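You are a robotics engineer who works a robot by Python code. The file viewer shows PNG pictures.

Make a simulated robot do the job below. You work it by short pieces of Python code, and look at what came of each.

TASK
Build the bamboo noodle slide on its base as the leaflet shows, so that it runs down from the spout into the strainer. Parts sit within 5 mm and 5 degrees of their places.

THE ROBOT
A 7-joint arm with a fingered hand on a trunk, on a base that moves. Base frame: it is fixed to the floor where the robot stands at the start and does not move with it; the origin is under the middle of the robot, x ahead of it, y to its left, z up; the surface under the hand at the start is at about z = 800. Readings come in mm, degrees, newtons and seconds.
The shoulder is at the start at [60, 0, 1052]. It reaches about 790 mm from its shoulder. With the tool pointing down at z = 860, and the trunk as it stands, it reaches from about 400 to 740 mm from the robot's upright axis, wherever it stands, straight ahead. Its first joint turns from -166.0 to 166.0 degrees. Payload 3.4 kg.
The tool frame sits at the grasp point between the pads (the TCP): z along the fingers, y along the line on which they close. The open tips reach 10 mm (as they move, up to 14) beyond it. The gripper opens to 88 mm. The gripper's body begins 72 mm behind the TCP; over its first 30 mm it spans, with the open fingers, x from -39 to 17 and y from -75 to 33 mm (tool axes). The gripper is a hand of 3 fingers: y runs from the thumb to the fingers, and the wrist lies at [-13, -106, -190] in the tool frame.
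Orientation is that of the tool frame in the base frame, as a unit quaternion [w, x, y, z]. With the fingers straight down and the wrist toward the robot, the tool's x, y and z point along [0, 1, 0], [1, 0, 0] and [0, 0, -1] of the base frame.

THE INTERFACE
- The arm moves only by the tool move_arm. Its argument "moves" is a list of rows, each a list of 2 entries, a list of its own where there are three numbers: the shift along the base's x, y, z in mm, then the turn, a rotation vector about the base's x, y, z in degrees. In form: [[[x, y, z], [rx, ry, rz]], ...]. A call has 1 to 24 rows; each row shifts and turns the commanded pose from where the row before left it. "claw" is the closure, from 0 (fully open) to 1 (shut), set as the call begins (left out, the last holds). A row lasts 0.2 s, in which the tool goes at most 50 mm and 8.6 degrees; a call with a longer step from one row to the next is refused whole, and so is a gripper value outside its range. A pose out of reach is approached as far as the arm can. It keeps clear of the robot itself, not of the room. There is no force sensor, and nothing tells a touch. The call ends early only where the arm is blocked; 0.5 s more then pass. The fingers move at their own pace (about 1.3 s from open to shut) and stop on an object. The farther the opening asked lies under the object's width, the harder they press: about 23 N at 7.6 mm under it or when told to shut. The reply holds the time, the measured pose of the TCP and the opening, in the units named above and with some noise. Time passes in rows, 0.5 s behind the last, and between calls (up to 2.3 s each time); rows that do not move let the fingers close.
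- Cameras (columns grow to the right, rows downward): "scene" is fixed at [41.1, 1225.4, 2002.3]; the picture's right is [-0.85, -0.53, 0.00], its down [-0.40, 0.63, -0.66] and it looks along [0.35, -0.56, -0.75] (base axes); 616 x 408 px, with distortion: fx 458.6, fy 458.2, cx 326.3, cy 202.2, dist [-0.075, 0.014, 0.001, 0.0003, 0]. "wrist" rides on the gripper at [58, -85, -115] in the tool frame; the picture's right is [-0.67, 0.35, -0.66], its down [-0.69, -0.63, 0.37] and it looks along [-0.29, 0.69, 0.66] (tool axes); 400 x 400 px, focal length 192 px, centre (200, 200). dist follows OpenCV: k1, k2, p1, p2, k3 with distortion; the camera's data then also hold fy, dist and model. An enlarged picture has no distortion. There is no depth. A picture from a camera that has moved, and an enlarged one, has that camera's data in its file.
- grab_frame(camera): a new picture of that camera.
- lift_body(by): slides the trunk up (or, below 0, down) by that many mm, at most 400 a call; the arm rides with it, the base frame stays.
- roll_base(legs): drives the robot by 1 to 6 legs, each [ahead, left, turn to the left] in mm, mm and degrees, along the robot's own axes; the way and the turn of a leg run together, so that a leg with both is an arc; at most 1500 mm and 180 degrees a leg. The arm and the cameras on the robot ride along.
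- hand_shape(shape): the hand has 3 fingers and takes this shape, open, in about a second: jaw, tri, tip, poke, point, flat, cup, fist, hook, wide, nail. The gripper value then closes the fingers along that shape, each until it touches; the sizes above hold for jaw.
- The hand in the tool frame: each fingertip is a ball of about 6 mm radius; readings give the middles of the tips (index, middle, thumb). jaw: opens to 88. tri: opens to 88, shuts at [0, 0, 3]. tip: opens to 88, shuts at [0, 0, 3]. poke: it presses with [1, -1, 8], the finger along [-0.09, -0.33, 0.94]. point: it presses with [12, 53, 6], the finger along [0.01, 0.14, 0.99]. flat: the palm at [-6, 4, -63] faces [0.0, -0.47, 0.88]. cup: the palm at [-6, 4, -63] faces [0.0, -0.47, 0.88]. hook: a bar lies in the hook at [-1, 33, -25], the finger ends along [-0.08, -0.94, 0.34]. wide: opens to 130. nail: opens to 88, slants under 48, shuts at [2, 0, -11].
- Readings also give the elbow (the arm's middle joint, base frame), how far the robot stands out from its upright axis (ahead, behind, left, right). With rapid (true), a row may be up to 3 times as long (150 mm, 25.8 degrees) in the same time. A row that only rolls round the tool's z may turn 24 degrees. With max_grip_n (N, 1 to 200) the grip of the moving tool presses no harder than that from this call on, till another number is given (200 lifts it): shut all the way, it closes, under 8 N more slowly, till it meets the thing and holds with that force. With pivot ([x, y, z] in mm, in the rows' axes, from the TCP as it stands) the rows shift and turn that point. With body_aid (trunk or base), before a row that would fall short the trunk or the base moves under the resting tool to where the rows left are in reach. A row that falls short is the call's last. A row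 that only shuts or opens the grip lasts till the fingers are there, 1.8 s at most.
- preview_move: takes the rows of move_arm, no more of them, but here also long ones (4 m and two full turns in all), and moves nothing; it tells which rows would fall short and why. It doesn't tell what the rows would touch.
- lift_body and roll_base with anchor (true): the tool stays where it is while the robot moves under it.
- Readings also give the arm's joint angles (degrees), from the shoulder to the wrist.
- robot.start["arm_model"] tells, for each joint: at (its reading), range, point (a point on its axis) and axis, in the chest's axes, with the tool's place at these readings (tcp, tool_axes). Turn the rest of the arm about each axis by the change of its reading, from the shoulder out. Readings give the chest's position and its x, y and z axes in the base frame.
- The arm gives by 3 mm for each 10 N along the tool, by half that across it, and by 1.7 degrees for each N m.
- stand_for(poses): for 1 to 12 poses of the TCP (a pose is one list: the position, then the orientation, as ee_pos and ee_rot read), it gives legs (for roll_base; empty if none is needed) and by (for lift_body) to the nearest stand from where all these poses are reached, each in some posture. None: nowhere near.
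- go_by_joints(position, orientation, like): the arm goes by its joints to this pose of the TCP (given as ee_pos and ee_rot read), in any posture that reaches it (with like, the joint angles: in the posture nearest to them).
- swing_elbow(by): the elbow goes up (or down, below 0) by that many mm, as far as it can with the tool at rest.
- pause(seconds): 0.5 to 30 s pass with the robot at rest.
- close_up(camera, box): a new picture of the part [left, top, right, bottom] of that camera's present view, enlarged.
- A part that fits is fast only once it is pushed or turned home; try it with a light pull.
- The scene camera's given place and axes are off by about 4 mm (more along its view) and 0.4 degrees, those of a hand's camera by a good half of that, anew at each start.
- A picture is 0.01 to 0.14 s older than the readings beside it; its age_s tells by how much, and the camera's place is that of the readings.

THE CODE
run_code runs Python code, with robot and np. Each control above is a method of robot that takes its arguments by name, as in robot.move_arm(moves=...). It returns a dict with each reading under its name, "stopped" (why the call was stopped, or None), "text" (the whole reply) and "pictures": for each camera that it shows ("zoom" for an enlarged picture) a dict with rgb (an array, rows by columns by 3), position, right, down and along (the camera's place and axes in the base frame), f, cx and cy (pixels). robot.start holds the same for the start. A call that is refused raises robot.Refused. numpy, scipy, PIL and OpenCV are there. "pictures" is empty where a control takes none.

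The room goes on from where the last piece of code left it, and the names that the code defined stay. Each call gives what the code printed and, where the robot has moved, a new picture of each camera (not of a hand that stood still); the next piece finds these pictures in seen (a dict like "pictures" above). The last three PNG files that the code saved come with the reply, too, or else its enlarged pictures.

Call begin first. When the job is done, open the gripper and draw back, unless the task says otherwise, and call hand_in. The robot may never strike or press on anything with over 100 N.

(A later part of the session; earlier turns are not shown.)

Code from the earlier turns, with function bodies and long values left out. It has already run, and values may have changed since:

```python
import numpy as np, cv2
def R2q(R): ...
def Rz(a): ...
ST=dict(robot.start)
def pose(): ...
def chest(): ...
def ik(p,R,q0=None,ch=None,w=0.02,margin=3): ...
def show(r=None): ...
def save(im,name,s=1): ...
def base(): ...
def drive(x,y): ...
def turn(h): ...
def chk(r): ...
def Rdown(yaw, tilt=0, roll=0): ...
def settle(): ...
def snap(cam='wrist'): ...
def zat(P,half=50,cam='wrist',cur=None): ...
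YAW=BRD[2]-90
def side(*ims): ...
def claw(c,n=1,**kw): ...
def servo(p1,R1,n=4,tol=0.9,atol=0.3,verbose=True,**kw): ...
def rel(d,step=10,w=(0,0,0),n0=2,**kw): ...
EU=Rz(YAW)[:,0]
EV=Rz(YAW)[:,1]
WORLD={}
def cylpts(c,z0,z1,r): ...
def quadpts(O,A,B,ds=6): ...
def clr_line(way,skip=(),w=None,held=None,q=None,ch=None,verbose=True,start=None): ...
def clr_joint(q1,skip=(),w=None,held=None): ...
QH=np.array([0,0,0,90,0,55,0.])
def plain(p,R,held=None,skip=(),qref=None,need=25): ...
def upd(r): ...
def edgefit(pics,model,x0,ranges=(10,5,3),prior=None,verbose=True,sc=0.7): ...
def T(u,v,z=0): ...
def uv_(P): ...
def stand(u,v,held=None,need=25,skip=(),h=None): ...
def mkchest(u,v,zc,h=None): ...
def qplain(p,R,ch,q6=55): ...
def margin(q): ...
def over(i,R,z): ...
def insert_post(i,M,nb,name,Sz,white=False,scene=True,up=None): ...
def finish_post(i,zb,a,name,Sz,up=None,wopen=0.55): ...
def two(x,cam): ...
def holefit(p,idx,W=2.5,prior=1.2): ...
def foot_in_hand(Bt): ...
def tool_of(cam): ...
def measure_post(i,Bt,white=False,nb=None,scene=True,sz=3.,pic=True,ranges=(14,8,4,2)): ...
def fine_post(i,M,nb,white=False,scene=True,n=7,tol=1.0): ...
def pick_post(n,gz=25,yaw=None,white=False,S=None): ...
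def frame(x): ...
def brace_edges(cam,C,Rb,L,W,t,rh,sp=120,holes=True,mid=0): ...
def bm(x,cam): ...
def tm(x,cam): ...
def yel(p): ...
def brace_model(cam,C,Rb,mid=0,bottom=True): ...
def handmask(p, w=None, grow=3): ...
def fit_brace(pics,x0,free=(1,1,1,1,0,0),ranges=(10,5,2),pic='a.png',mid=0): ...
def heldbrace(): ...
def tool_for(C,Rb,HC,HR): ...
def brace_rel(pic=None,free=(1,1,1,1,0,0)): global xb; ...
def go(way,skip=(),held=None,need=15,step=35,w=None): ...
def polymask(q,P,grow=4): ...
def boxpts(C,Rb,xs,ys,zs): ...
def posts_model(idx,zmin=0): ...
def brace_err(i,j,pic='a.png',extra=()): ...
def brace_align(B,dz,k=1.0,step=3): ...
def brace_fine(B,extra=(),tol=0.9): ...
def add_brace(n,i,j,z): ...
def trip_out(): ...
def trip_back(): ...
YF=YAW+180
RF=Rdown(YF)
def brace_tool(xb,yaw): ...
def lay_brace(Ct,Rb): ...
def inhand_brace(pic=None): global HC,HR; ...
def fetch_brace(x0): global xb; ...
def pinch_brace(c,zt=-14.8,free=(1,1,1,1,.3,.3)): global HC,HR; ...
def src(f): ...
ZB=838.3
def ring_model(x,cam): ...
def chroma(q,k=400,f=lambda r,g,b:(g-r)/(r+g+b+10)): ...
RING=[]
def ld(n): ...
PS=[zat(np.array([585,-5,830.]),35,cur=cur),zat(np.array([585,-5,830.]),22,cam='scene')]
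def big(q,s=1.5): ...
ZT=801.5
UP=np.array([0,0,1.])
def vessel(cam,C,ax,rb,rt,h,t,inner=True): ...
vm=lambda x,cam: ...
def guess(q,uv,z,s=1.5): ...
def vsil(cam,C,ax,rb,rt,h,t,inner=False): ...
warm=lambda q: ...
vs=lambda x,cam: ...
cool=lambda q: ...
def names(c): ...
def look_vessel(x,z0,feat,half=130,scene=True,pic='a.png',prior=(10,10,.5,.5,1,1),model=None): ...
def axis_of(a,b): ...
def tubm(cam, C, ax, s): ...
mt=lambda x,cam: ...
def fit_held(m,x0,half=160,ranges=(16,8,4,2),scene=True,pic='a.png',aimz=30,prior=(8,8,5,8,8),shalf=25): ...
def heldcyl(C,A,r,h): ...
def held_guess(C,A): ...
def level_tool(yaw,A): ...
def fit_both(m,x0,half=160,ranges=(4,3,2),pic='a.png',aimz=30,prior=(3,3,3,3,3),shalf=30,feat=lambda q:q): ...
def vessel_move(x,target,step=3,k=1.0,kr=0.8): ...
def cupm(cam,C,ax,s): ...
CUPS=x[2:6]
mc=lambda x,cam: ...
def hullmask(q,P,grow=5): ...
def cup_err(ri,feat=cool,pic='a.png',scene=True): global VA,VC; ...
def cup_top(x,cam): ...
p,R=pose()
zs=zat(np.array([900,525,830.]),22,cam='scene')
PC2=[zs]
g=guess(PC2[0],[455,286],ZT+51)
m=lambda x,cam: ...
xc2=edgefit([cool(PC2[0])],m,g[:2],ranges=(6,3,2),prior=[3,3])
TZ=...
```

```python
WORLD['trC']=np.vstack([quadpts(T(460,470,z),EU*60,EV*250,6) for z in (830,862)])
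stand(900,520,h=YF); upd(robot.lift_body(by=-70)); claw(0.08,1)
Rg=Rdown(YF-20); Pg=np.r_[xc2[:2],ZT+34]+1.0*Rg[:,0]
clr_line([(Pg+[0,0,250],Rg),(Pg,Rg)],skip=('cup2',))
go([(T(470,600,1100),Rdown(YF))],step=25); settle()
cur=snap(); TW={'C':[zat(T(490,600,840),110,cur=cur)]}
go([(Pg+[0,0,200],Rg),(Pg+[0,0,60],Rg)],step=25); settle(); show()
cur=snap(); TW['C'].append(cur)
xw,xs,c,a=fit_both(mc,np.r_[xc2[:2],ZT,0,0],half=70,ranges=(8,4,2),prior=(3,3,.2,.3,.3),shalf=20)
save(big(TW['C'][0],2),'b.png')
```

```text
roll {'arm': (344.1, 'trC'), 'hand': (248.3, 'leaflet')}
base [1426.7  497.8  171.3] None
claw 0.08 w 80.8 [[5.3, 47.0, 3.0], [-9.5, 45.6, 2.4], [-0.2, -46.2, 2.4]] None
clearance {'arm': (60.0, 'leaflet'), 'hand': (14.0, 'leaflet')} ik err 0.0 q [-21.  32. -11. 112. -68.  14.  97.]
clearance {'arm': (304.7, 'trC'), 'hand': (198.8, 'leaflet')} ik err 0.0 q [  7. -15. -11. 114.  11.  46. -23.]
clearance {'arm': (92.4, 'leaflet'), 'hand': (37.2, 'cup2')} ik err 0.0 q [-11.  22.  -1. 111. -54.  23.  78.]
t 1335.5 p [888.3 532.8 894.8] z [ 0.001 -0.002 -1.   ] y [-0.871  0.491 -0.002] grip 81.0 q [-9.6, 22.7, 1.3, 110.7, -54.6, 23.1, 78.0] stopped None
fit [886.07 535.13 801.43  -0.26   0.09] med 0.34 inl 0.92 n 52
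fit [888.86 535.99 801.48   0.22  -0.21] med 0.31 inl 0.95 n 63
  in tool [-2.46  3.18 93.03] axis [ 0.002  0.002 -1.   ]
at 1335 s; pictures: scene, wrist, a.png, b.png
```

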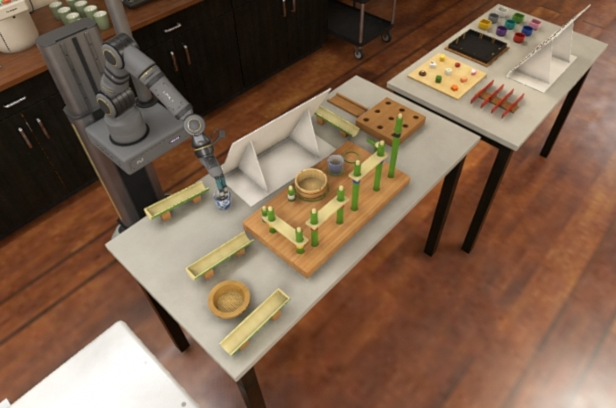

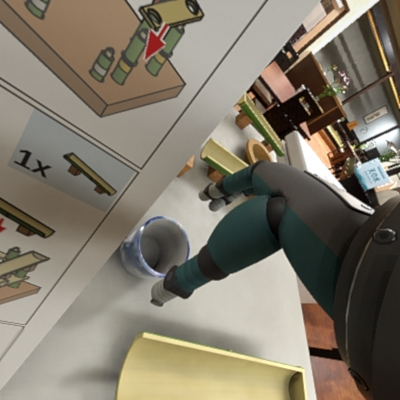

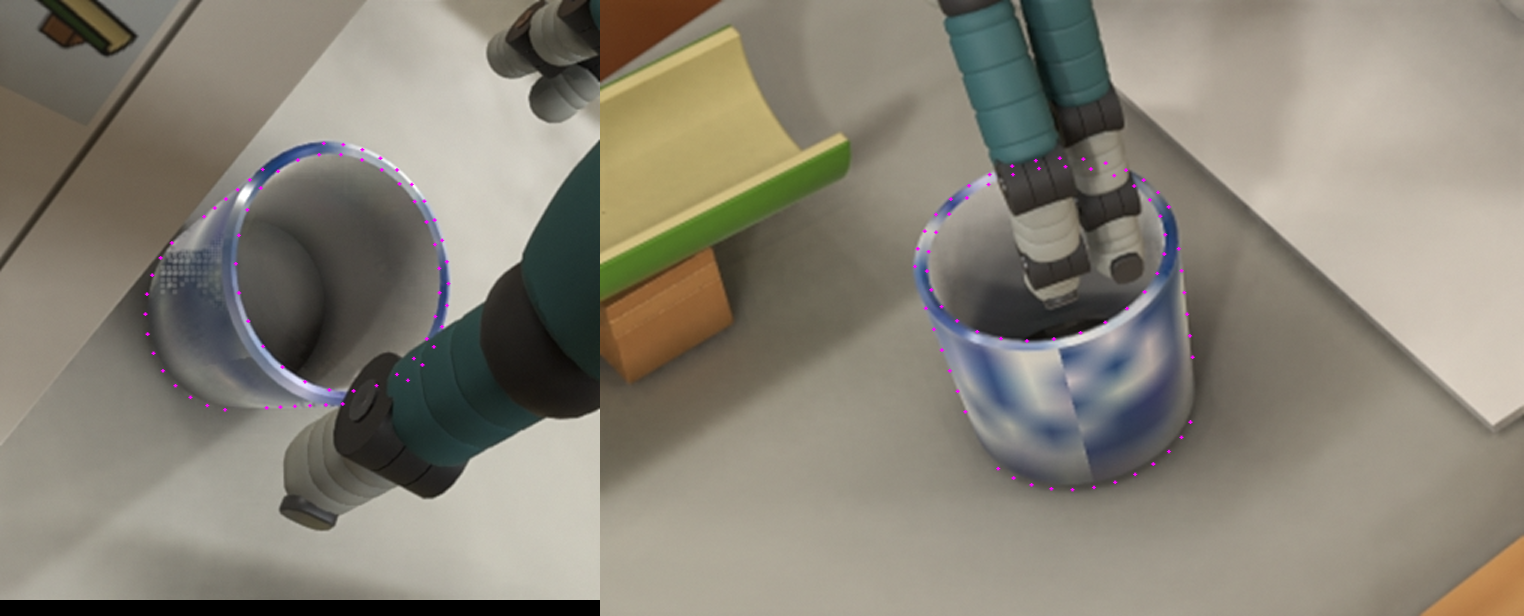

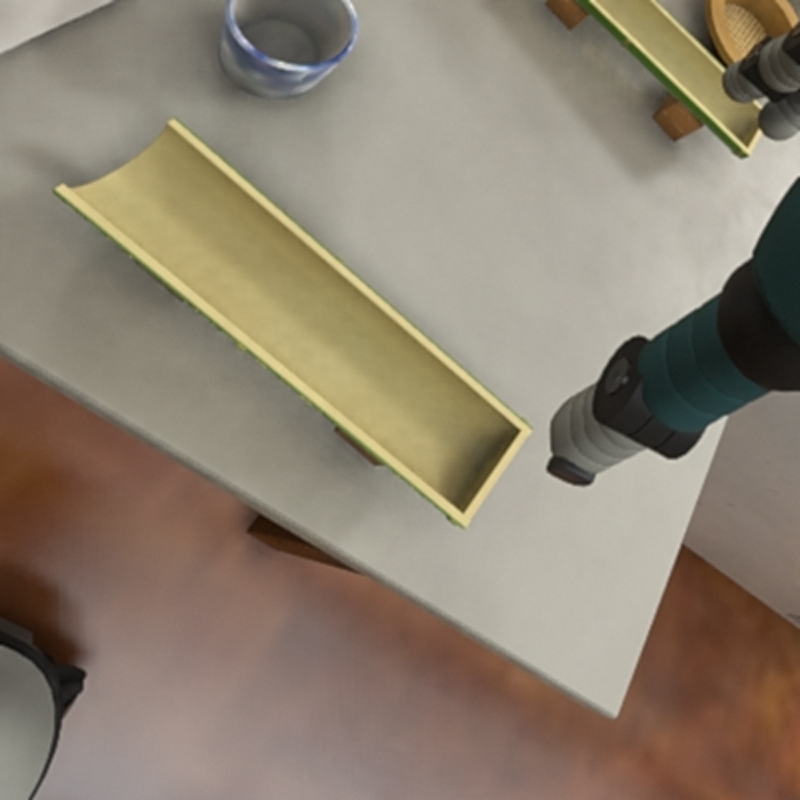

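```python
xc2=np.array([887.3,535.4])
Rg=Rdown(YF+20); Pg=np.r_[xc2[:2],ZT+34]+1.0*Rg[:,0]
o,q,e=clr_line([(Pg+[0,0,60],Rg),(Pg,Rg)],skip=('cup2',))
go([(Pg+[0,0,60],Rg)],step=20,skip=('cup2',)); settle(); show()
xw,xs,c,a=fit_both(mc,np.r_[xc2[:2],ZT,0,0],half=70,ranges=(8,4,2),prior=(3,3,.2,.3,.3),shalf=20)
```

```text
clearance {'arm': (96.4, 'leaflet'), 'hand': (23.1, 'table')} ik err 0.0 q [ 28.  36.  32. 111. -45.   4.  18.]
clearance {'arm': (98.0, 'leaflet'), 'hand': (42.3, 'leaflet')} ik err 0.0 q [ 43.  32.  50. 111. -40.  15.  12.]
t 1338.4 p [886.9 535.2 896. ] z [-0.009  0.008 -1.   ] y [-0.984 -0.18   0.008] grip 81.0 q [40.2, 31.0, 46.8, 110.5, -35.8, 13.7, 8.2] stopped None
fit [887.55 535.71 801.45   0.2    0.03] med 0.36 inl 0.90 n 52
fit [888.73 535.97 801.48   0.37  -0.17] med 0.30 inl 0.93 n 68
  in tool [-1.28 -0.12 94.98] axis [-0.007  0.002 -1.   ]
at 1338 s; pictures: scene, wrist, a.png
```

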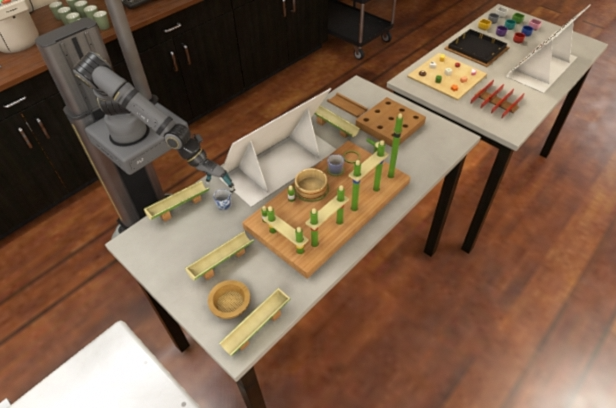

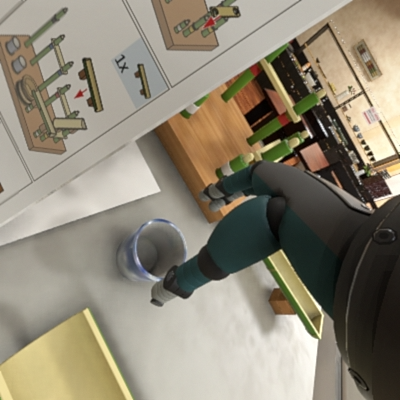

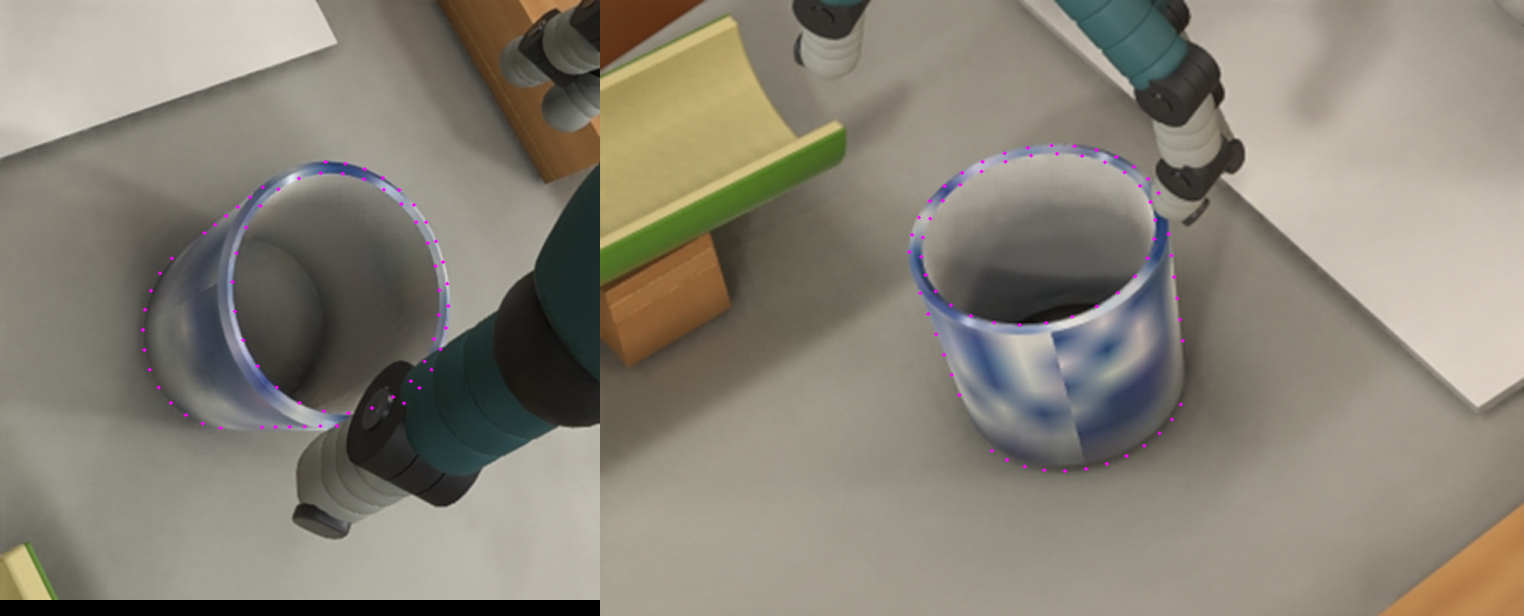

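```python
upd(robot.roll_base(legs=[[-60,0,0]],anchor=True)); upd(robot.lift_body(by=-35,anchor=True)); show()
xc2=np.array([888,535.8]); Pg=np.r_[xc2[:2],ZT+34]+1.0*Rg[:,0]
o,q,e=clr_line([(Pg,Rg)],skip=('cup2',))
servo(Pg+[0,0,35],Rg,step=10); r=rel(Pg-pose()[0],7); assert not r['stopped']; settle(); show()
xw,xs,c,a=fit_both(mc,np.r_[xc2[:2],ZT,0,0],half=90,ranges=(6,3,2),prior=(3,3,.2,.3,.3),shalf=20)
```

```text
t 1341.7 p [888.2 536.6 896.8] z [-0.006  0.008 -1.   ] y [-0.984 -0.179  0.005] grip 81.0 q [35.7, 39.6, 48.2, 91.4, -34.5, 26.5, 3.0] stopped None
clearance {'arm': (94.5, 'leaflet'), 'hand': (23.1, 'table')} ik err 0.0 q [ 31.  44.  41.  94. -39.  18.   6.]
servo err [ 0.48 -0.48 -0.1 ] [ 0.    0.   -0.18]
t 1345.6 p [887.9 535.  835.6] z [ 0. -0. -1.] y [-0.982 -0.187  0.   ] grip 81.0 q [31.0, 44.6, 40.9, 93.3, -37.8, 18.3, 5.3] stopped None
fit [887.76 537.44 801.53  -0.2    0.07] med 0.51 inl 0.78 n 27
fit [888.48 536.24 801.56   0.35  -0.32] med 0.31 inl 0.90 n 61
  in tool [-3.33  0.74 34.31] axis [-0.001  0.003 -1.   ]
at 1346 s; pictures: scene, wrist, a.png
```

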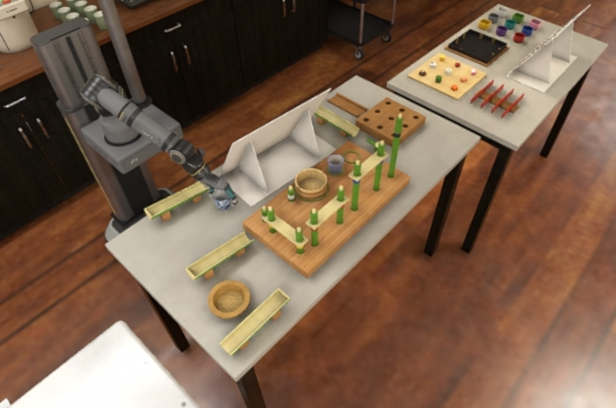

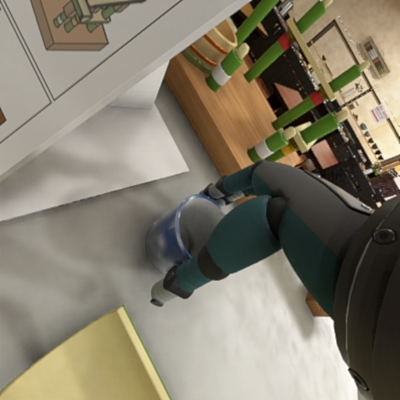

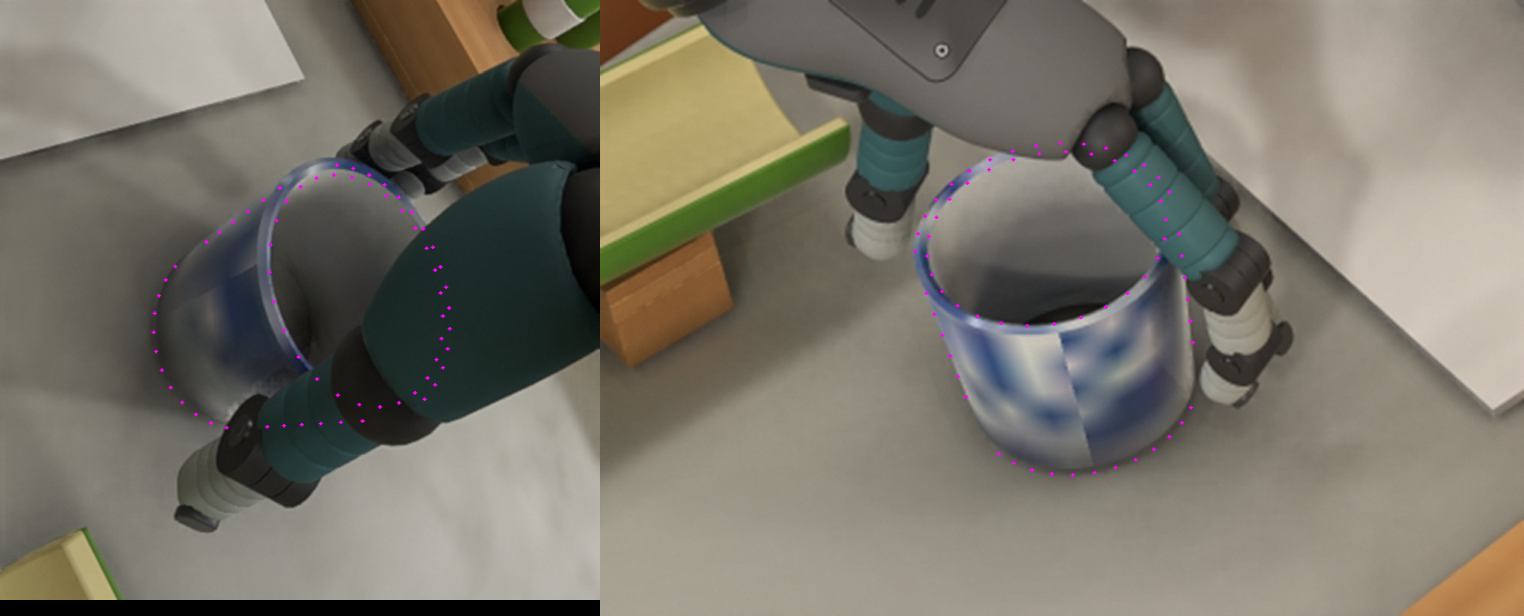

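```python
p,R=pose(); rel(R@[-1.4,0.5,0],2)
claw(0.6,3,max_grip_n=12); settle()
rel([0,0,15],4); settle(); show()
WORLD.pop('cup2',None)
VC,VA=np.array([0,2,31.]),np.array([0,0,-1.])
xw,xs,VC,VA=fit_both(mc,held_guess(VC,VA),half=90,ranges=(8,4,2),prior=(3,3,1,3,3),shalf=20)
```

```text
claw 0.6 w 47.5 [[5.3, 30.3, 3.9], [-9.5, 29.6, 3.5], [-0.1, -29.9, 2.6]] None
t 1350.3 p [887.6 536.  849.7] z [ 0.002 -0.001 -1.   ] y [-0.982 -0.189 -0.001] grip 47.4 q [32.5, 43.3, 42.9, 93.1, -36.6, 20.3, 4.0] stopped None
fit [886.56 536.57 818.43   0.41  -0.09] med 0.22 inl 0.91 n 23
fit [887.71 536.13 818.41  -0.06   0.37] med 0.43 inl 0.67 n 54
  in tool [-1.26  1.78 30.92] axis [ 0.005 -0.007 -1.   ]
at 1350 s; pictures: scene, wrist, a.png
```

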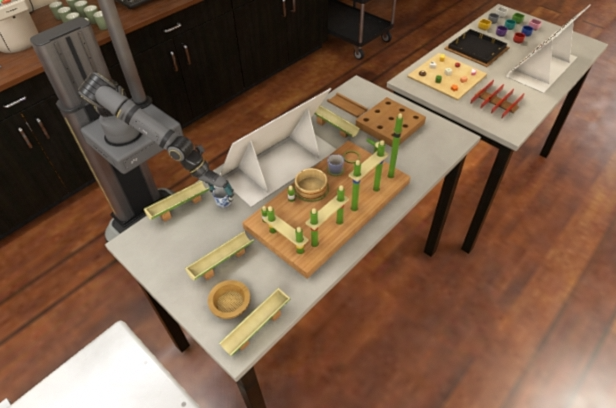

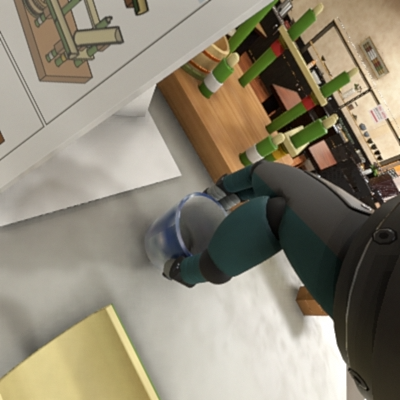

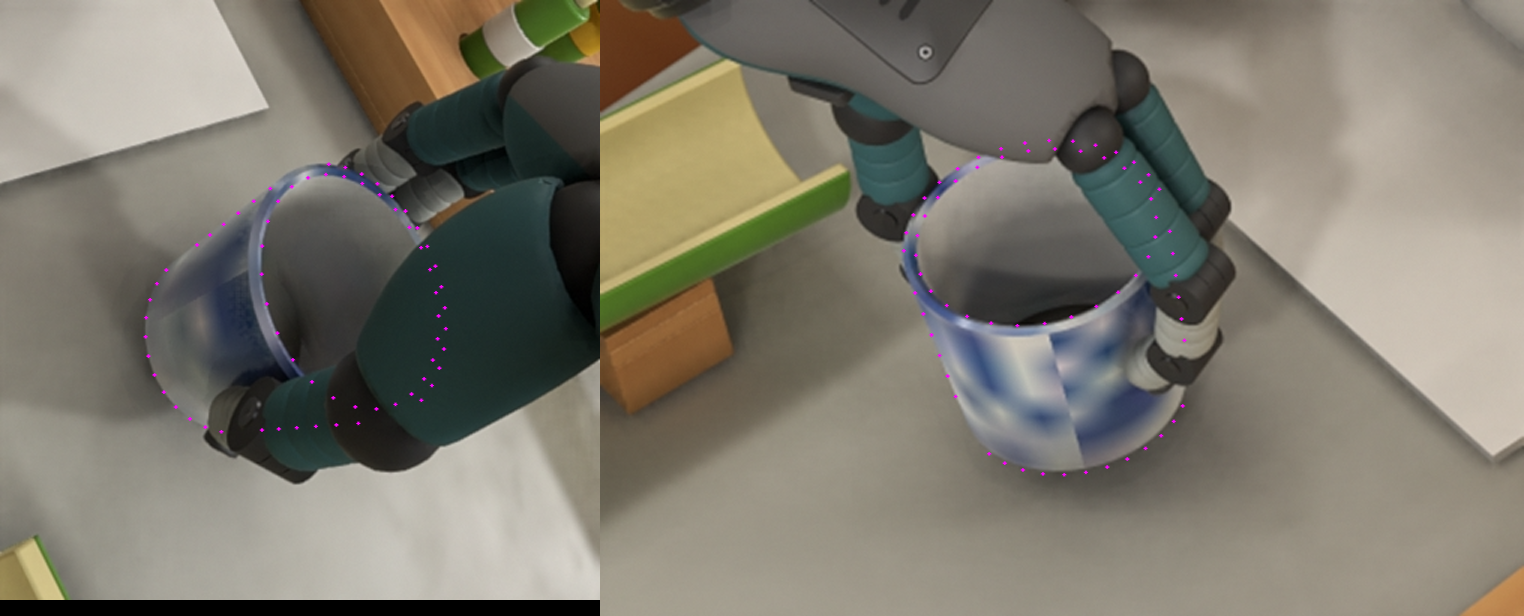

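```python
held=heldcyl(VC,VA,29,51); p,R=pose()
go([(p+[0,0,80],R),(T(420,520,1000),R),(T(500,560,1200),Rdown(YF))],held=held,need=10,step=20); show()
plain(T(500,560,1200),Rdown(YF),held=held)
chk(drive(*T(1050,520)[:2])); chk(drive(*T(1000,-120)[:2])); show(); print(uv_(pose()[0]))
cur=snap(); TW['R']=[zat(np.array([790,-45,840.]),70,cur=cur)]; save(big(TW['R'][0],2),'a.png')
```

```text
clearance {'arm': (106.8, 'leaflet'), 'hand': (44.4, 'leaflet'), 'held': (35.7, 'table')} ik err 0.0 q [113.  15. 119.  80. -16.  70.   3.]
t 1356.0 p [1037.6  601.1 1199.4] z [-0.004  0.002 -1.   ] y [-0.986  0.166  0.004] grip 46.4 q [115.2, 14.7, 120.3, 80.6, -15.0, 69.4, 2.8] stopped None
joint path {'arm': (335.3, 'leaflet'), 'hand': (189.5, 'leaflet'), 'held': (185.9, 'leaflet')}
Traceback (most recent call last):
  File "code181", line 3, in <module>
    plain(T(500,560,1200),Rdown(YF),held=held)
    ~~~~~^^^^^^^^^^^^^^^^^^^^^^^^^^^^^^^^^^^^^
  File "code52", line 13, in plain
    r=upd(robot.go_by_joints(position=list(map(float,p)),orientation=R2q(R),like=list(map(float,q)))); show(); return r
          ~~~~~~~~~~~~~~~~~~^^^^^^^^^^^^^^^^^^^^^^^^^^^^^^^^^^^^^^^^^^^^^^^^^^^^^^^^^^^^^^^^^^^^^^^^
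Refused: it found no way there; nothing moved
at 1356 s; pictures: scene, wrist
```

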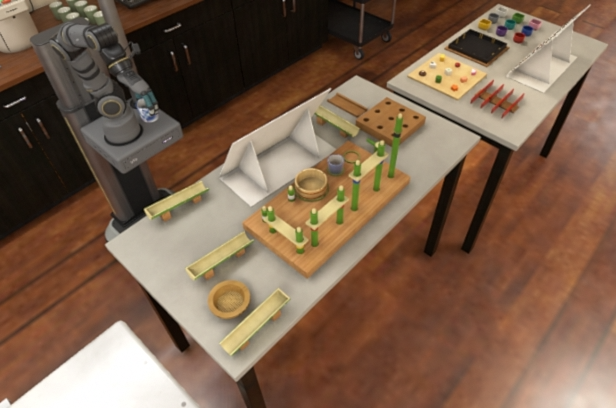

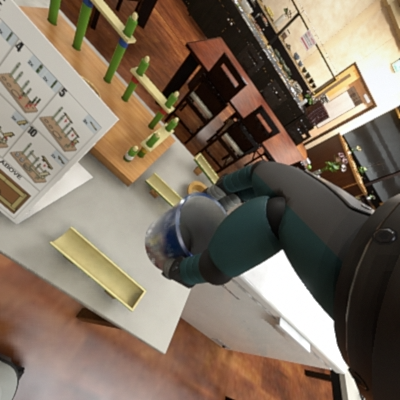

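```python
def unwind(p,R,held=None,n=4):
    b=base(); d=Rz(-b[2])@(np.asarray(p,float)-R[:,1]*106-np.r_[b[:2],0]); q0=QH.copy(); q0[0]=-np.degrees(np.arctan2(d[1],d[0]-60))
    qt,e1,e2=ik(np.asarray(p,float),R,q0); qs=np.array(ST['joint angles'],float); p0_,R0_=pose(); print('target',qt.round())
    for f in np.linspace(0,1,n+1)[1:]:
        pf=p0_+(np.asarray(p,float)-p0_)*f; q,e1,e2=ik(pf,R,qs+(qt-qs)*f); print(q.round(),round(e1,1))
        o=clr_joint(q,(),held=held); assert min(v[0] for v in o.values())>25
        upd(robot.go_by_joints(position=list(map(float,pf)),orientation=R2q(R),like=list(map(float,q)))); show()
unwind(T(470,560,1200),Rdown(YF),held=held)
```

```text
target [  9.   1.  -1.  73.   6.  69. -10.]
[104.  17. 113.  79. -20.  71.   5.] 0.0
joint path {'arm': (344.4, 'trC'), 'hand': (232.7, 'leaflet'), 'held': (221.8, 'leaflet')}
t 1357.1 p [1031.2  603.2 1199.6] z [-0.001  0.002 -1.   ] y [-0.986  0.166  0.002] grip 46.2 q [102.3, 18.1, 112.5, 78.7, -21.6, 70.8, 6.5] stopped None
[ 65.  -4.  51.  77.  11.  69. -13.] 0.0
joint path {'arm': (344.2, 'trC'), 'hand': (204.4, 'leaflet'), 'held': (197.9, 'leaflet')}
Traceback (most recent call last):
  File "code182", line 8, in <module>
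    unwind(T(470,560,1200),Rdown(YF),held=held)
    ~~~~~~^^^^^^^^^^^^^^^^^^^^^^^^^^^^^^^^^^^^^
  File "code182", line 7, in unwind
    upd(robot.go_by_joints(position=list(map(float,pf)),orientation=R2q(R),like=list(map(float,q)))); show()
        ~~~~~~~~~~~~~~~~~~^^^^^^^^^^^^^^^^^^^^^^^^^^^^^^^^^^^^^^^^^^^^^^^^^^^^^^^^^^^^^^^^^^^^^^^^^
Refused: it found no way there; nothing moved
at 1357 s; pictures: scene, wrist
```

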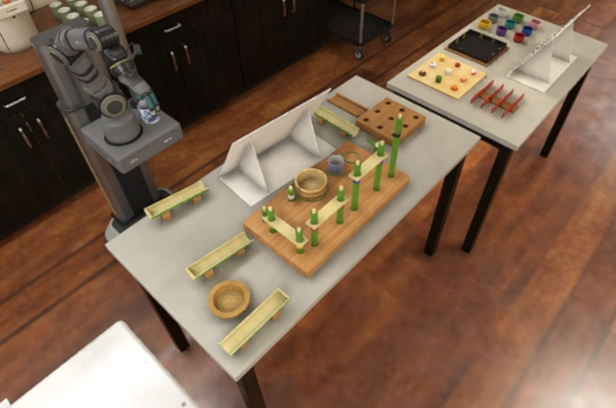

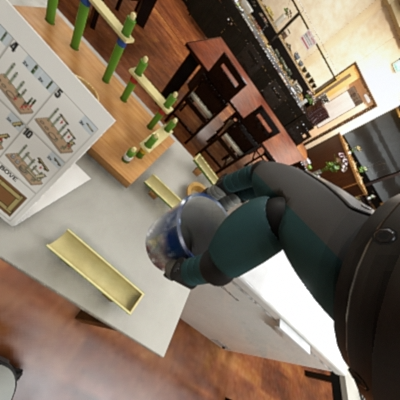

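```python
go([(T(400,560,1190),Rdown(YF))],held=held,step=20); show(); print(ST['elbow'])
upd(robot.swing_elbow(by=100)); show(); print(ST['elbow'])
```

```text
clearance {'arm': (344.2, 'trC'), 'hand': (189.5, 'leaflet'), 'held': (170.2, 'leaflet')} ik err 0.0 q [ 48.  32.  75.  53. -40.  77.  10.]
t 1358.6 p [ 937.6  619.5 1190.2] z [-0.003  0.    -1.   ] y [-0.986  0.166  0.003] grip 46.2 q [44.9, 29.9, 68.3, 51.9, -35.3, 76.3, 7.9] stopped None
[1317.7, 593.0, 1228.9]
t 1360.0 p [ 936.7  619.9 1190. ] z [-0.003  0.    -1.   ] y [-0.986  0.166  0.003] grip 46.2 q [19.5, 19.9, 17.8, 51.6, -3.7, 72.3, -4.1] stopped None
[1315.7, 541.8, 1244.9]
at 1360 s; pictures: scene, wrist
```

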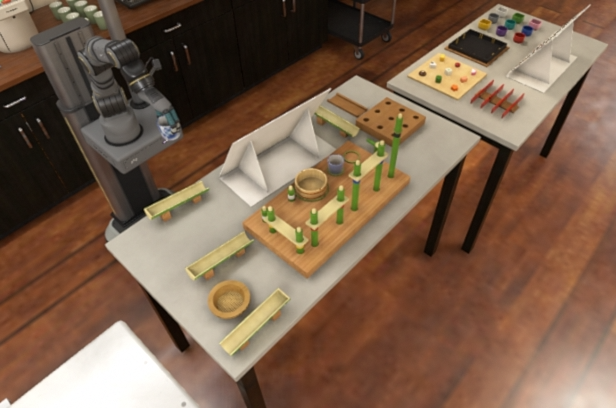

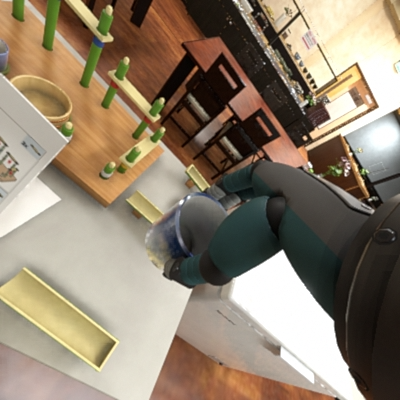

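```python
go([(T(490,530,1190),Rdown(YF))],held=held,step=20); upd(robot.lift_body(by=50)); show(); print(chest()[0])
chk(drive(*T(1050,520)[:2])); chk(drive(*T(1000,-120)[:2])); show(); print(uv_(pose()[0]))
cur=snap(); TW['R']=[zat(np.array([790,-45,840.]),70,cur=cur)]; save(big(TW['R'][0],2),'a.png')
trip_back(); chk(drive(*T(-700,-200)[:2])); show()
```

```text
clearance {'arm': (343.8, 'trC'), 'hand': (189.5, 'leaflet'), 'held': (172.0, 'leaflet')} ik err 0.0 q [23. -5. 16. 81.  5. 67. -6.]
t 1362.7 p [1024.3  572.5 1239.6] z [ 0.004 -0.002 -1.   ] y [-0.987  0.158 -0.004] grip 46.3 q [20.3, -5.1, 14.2, 81.5, 4.9, 66.9, -6.0] stopped None
[1486.2  487.7 1061.7]
base [1570.6  471.4  170.8] None
base [1428.8 -140.7  171.6] None
t 1367.8 p [ 965.7  -58.9 1239.5] z [ 0.006 -0.    -1.   ] y [-0.989  0.148 -0.006] grip 46.3 q [20.3, -5.0, 14.2, 81.4, 4.9, 67.0, -6.0] stopped None
[ 537.764 -104.727]
base [1471.5 -146.7  171.9] None
base [1429.8 -454.9  171.5] None
base [ 1173.9 -1223.8   170.5] None
base [ 1008.3 -2100.9   171.4] None
base [  109.1 -2133.1   172.7] None
base [  111.2 -2135.4   -88.4] None
base [  114.  -2135.     -7.4] None
base [ -584.5 -1948.5    -6.8] None
base [-322.5 -248.6   -7.8] None
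base [-268.1   53.3   -8.3] None
t 1408.6 p [ 194.   -27.2 1239.2] z [-0.006 -0.002 -1.   ] y [ 0.99  -0.144 -0.005] grip 45.6 q [20.4, -5.0, 14.1, 81.4, 5.0, 67.1, -6.1] stopped None
at 1409 s; pictures: scene, wrist, a.png
```

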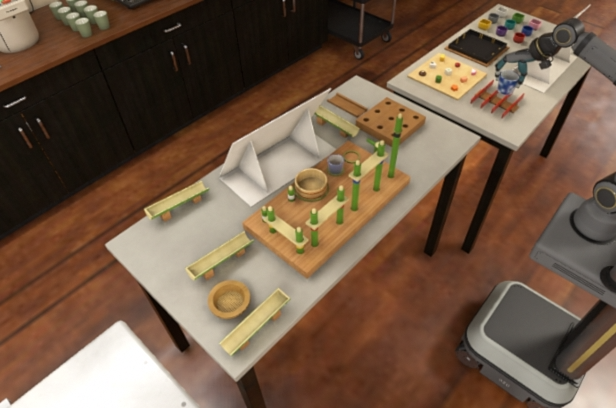

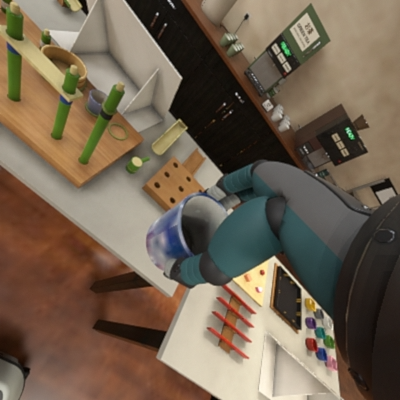

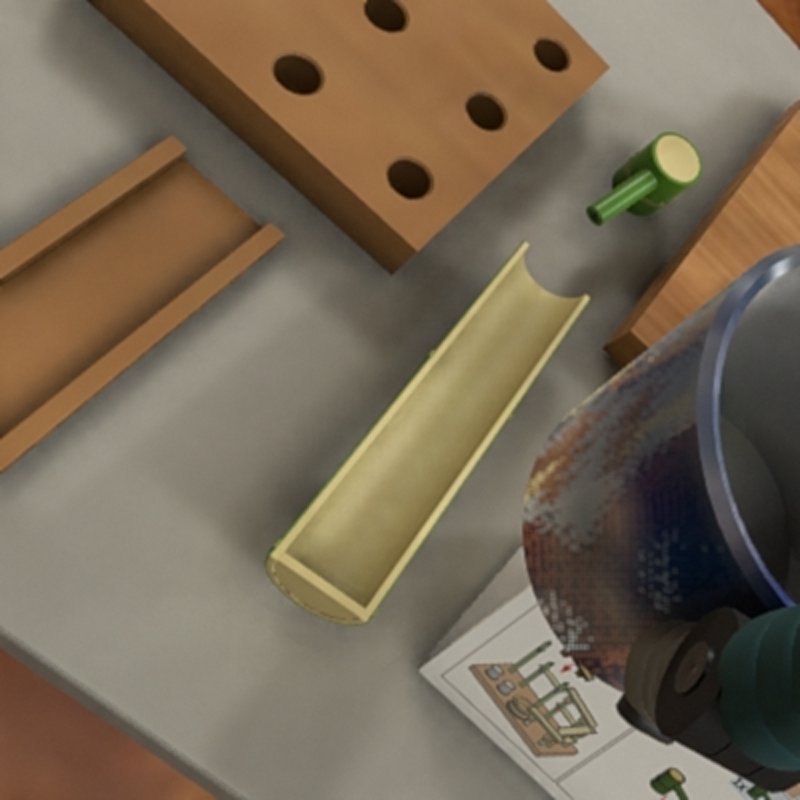

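```python
stand(-380,-210,held); show()
Rt=level_tool(YAW+70,VA); pt=np.r_[RING[0][:2],ZB+20]-Rt@VC
way=[(T(130,-130,1120),level_tool(YAW+50,VA)),(pt+[0,0,150],Rt),(pt+[0,0,30],Rt)]
clr_line(way+[(pt-[0,0,18],Rt)],held=held,w=66)
go(way,held=held,need=12,step=22,w=60)
go([(pt,Rt)],held=held,need=8,step=10); settle(); show()
x=cup_err(0,feat=lambda q:q)
```

```text
roll {'arm': (265.3, 'table'), 'hand': (223.4, 'black'), 'held': (199.0, 'black')}
base [ 41.1 -11.   -8.5] None
t 1410.8 p [ 503.6  -92.9 1240.4] z [-0.006  0.    -1.   ] y [ 0.989 -0.15  -0.006] grip 45.6 q [20.4, -5.0, 14.1, 81.3, 5.0, 67.1, -6.1] stopped None
clearance {'arm': (84.2, 'black'), 'hand': (13.2, 'cupA'), 'held': (1.9, 'board')} ik err 0.0 q [  3.  48.  25.  81.  22.  35. -74.]
clearance {'arm': (89.9, 'black'), 'hand': (31.6, 'cupA'), 'held': (32.6, 'cupA')} ik err 0.0 q [  3.  43.  24.  80.  21.  40. -71.]
clearance {'arm': (85.4, 'black'), 'hand': (24.4, 'cupA'), 'held': (19.8, 'board')} ik err 0.0 q [  3.  46.  25.  81.  22.  37. -73.]
t 1419.1 p [616.3 124.2 890.7] z [-0.008 -0.008 -1.   ] y [ 0.495  0.869 -0.011] grip 46.3 q [2.6, 45.8, 24.4, 81.2, 21.7, 36.7, -72.4] stopped None
  cup-ring [ 2.05 -1.71] z 21.5 tilt [-2.4  1.3] ring off [-0.97  0.59] [ 0.19  0.92 24.  ] [ 0.5  1.  26. ]
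  cup-ring [ 2.01 -1.52] z 21.5 tilt [-2.2  1.2] ring off [-0.22  0.74] [ 0.6   0.73 59.  ] [ 0.31  0.97 29.  ]
at 1419 s; pictures: scene, wrist, a.png
```

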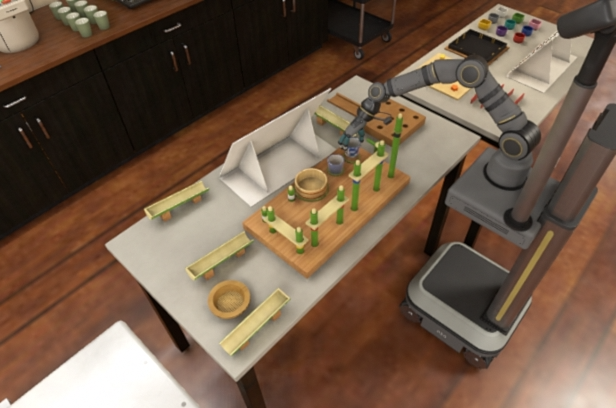

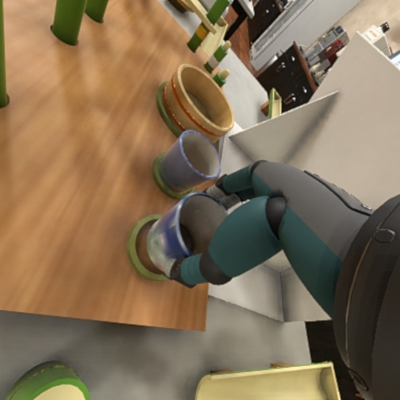

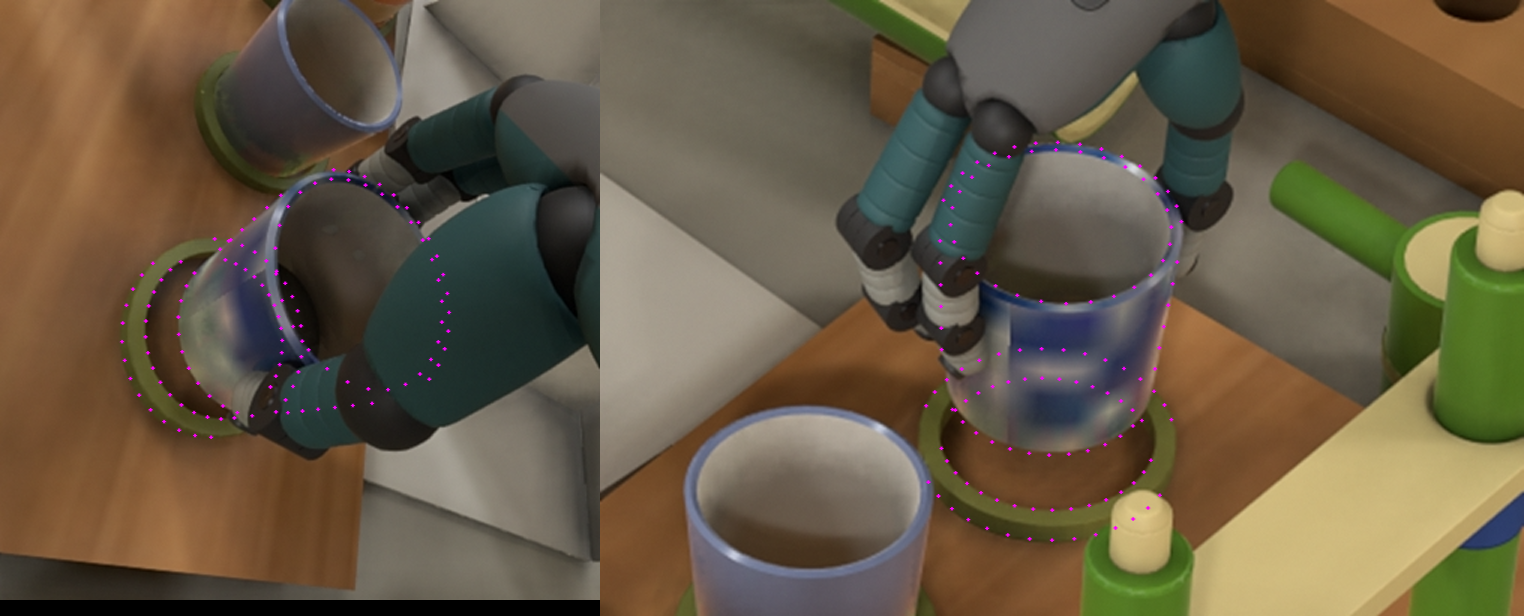

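```python
xw,xs,VC,VA=fit_both(mc,held_guess(VC,VA),half=100,ranges=(5,3,2),prior=(3,3,.1,3,3),shalf=20,pic=None)
for k in range(4):
    vessel_move(x,np.r_[RING[0][:2],ZB+9],k=0.8)
    x=cup_err(0,feat=lambda q:q)
    e=x[:2]-RING[0][:2]
    if np.linalg.norm(e)<0.8: break
print(e)
```

```text
fit [620.24 122.98 859.76  -2.48   1.5 ] med 0.22 inl 0.92 n 24
fit [620.97 122.85 859.71  -2.12   1.55] med 0.63 inl 0.69 n 59
  in tool [-3.    1.7  29.44] axis [ 0.055 -0.01  -0.998]
  cup-ring [ 1.53 -0.02] z 8.4 tilt [-0.9  0.4] ring off [-0.97  0.43] [ 0.26  0.92 24.  ] [ 0.04  1.   14.  ]
  cup-ring [1.22 0.16] z 8.3 tilt [-0.6  0.5] ring off [-0.37  0.94] [ 0.76  0.63 60.  ] [ 0.51  0.94 16.  ]
  cup-ring [ 0.1  -0.27] z 9.7 tilt [ 0.3 -0. ] ring off [-1.53 -0.52] [ 0.15  0.88 24.  ] [ 0.16  1.   13.  ]
  cup-ring [-0.3  -0.04] z 9.7 tilt [0.5 0.1] ring off [-0.3   0.85] [ 0.5   0.69 62.  ] [ 0.48  0.95 20.  ]
[-0.098 -0.155]
at 1422 s; pictures: scene, wrist, a.png
```

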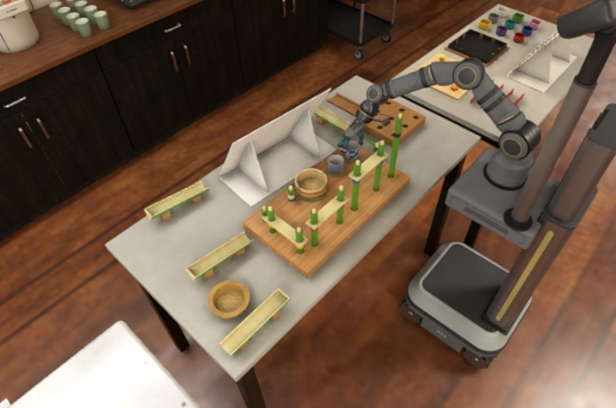

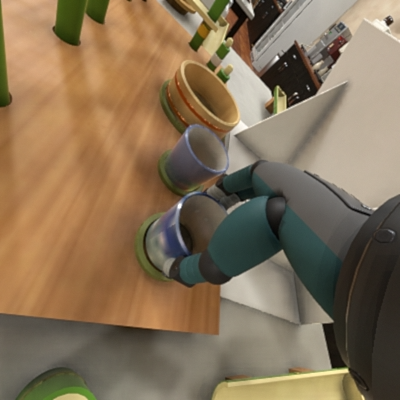

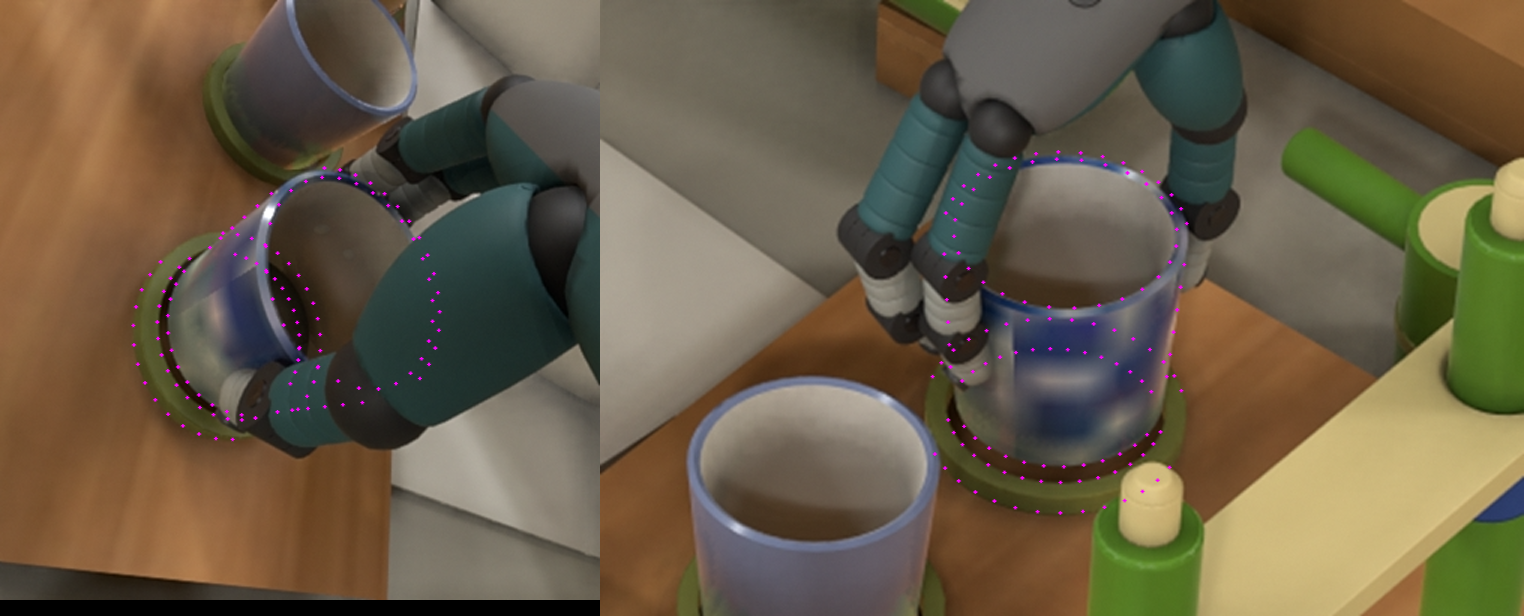

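```python
r=rel([0,0,-9.2],1.5); assert not r['stopped']; settle(); show()
claw(0.27,3); rel([0,0,40],8); rel([0,0,70],18); settle()
xw,xs,c,a=fit_both(cup_top,np.r_[RING[0][:2],ZB,0,0],half=70,ranges=(6,3,2),prior=(3,3,3,2,2),shalf=20)
print(xw[:2]-RING[0][:2],xs[:2]-RING[0][:2])
cur=snap(); PS.append(zat(np.array([561,18,835.]),60,cur=cur)); TW['R'].append(cur); save(big(PS[-1],2),'b.png')
```

```text
t 1424.6 p [616.8 125.4 869. ] z [-0.049  0.017 -0.999] y [ 0.491  0.871 -0.009] grip 46.4 q [2.8, 49.9, 24.5, 78.7, 22.0, 37.9, -72.8] stopped None
claw 0.27 w 66.1 [[5.9, 38.2, 3.5], [-8.6, 38.0, 2.3], [0.6, -38.3, 3.6]] None
fit [616.62 123.91 839.47   0.92   0.88] med 0.45 inl 0.94 n 48
fit [617.37 124.92 839.45   0.58   0.16] med 0.26 inl 0.98 n 56
  in tool [ -6.83   1.86 137.54] axis [ 0.046  0.011 -0.999]
[-2.5   -0.234] [-1.749  0.779]
at 1430 s; pictures: scene, wrist, a.png, b.png
```

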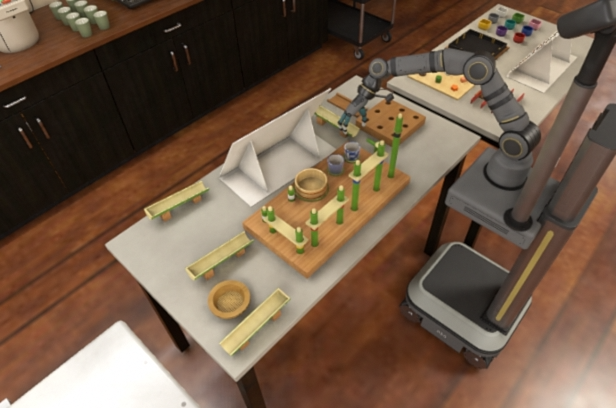

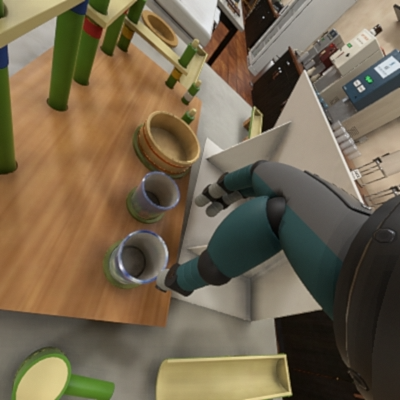

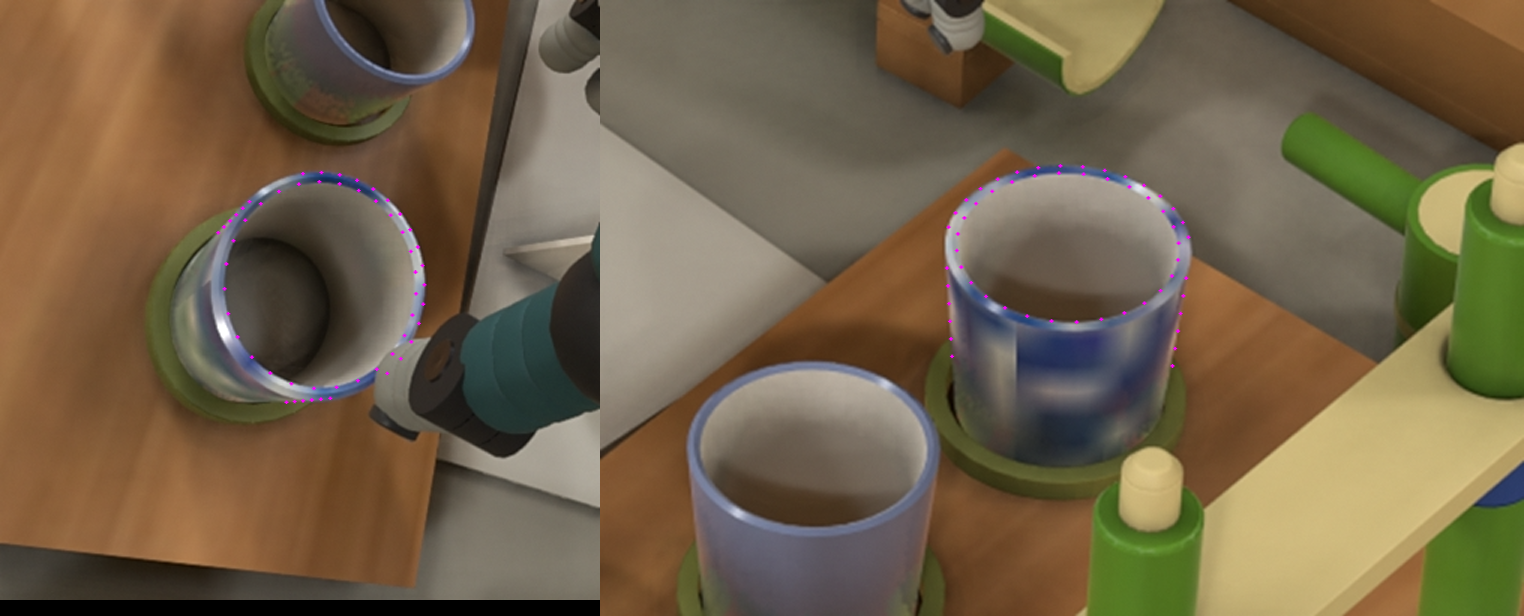

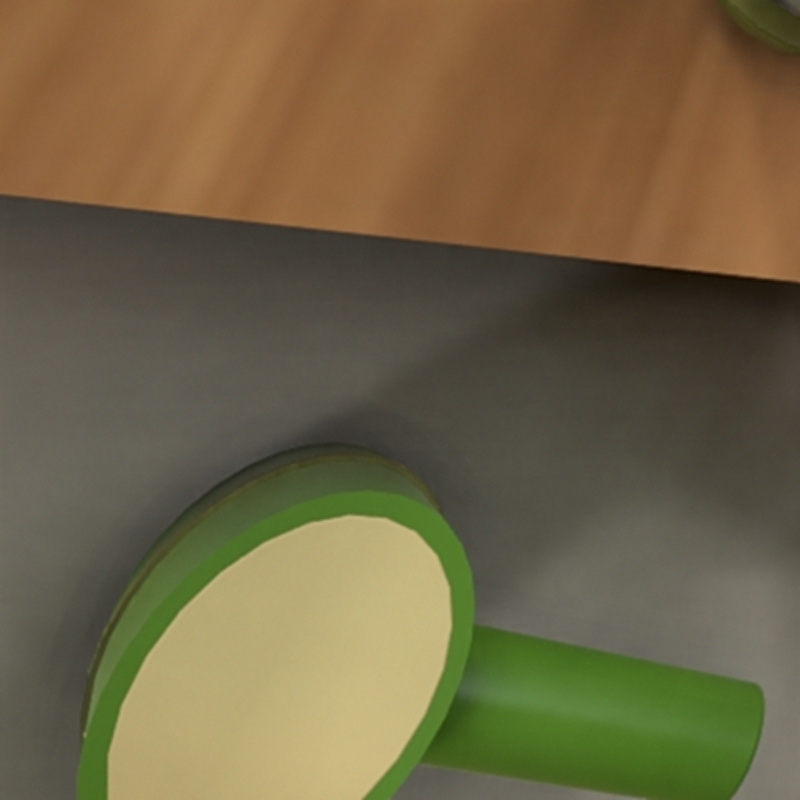

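```python
WORLD['cupB']=cylpts(RING[0],ZB,ZB+51,29)
p,R=pose()
go([(np.r_[p[:2]-EV[:2]*60,1100],R),(T(140,-200,1200),Rdown(YAW))],step=25,w=66); show()
claw(0.5,1)
stand(-490,-210); stand(-490,620); show(); print(uv_(pose()[0]))
go([(T(50,640,1060),Rdown(YAW))],step=25); settle()
cur=snap(); PSTR=[TZ['S'],zat(np.array([635,805,820.]),70,cur=cur)]
TW['A']=[zat(np.array([520,820,840.]),150,cur=cur)]; TW['B']=[zat(np.array([760,705,840.]),90,cur=cur)]
save(side(big(PSTR[1],1.3),big(TW['A'][0],1.3),big(TW['B'][0],1.3)),'a.png')
```

```text
clearance {'arm': (122.1, 'black'), 'hand': (72.6, 'black')} ik err 0.0 q [11.  4. 10. 80. -1. 60.  0.]
t 1434.9 p [ 559.5  -89.8 1199.2] z [ 0.01   0.001 -1.   ] y [ 0.987 -0.161  0.01 ] grip 66.1 q [10.2, 3.8, 8.9, 79.8, -0.1, 59.0, -0.5] stopped None
claw 0.5 w 43.4 [[5.2, 27.6, 3.0], [-9.2, 28.0, 2.4], [0.3, -27.7, 2.9]] None
roll {'arm': (265.5, 'table'), 'hand': (204.8, 'black')}
base [-64.5   7.6  -8.3] None
roll {'arm': (233.0, 'black'), 'hand': (71.3, 'black')}
base [ 76.9 823.5  -9. ] None
t 1442.1 p [ 593.   743.  1199.7] z [ 0.007  0.001 -1.   ] y [ 0.984 -0.18   0.007] grip 43.4 q [10.1, 3.9, 8.9, 79.6, -0.6, 59.2, 0.1] stopped None
[ 38.227 624.938]
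clearance {'arm': (274.1, 'redR'), 'hand': (203.0, 'yelF')} ik err 0.0 q [  9.   7.  10. 102.  -3.  34.   3.]
at 1444 s; pictures: scene, wrist, a.png
```

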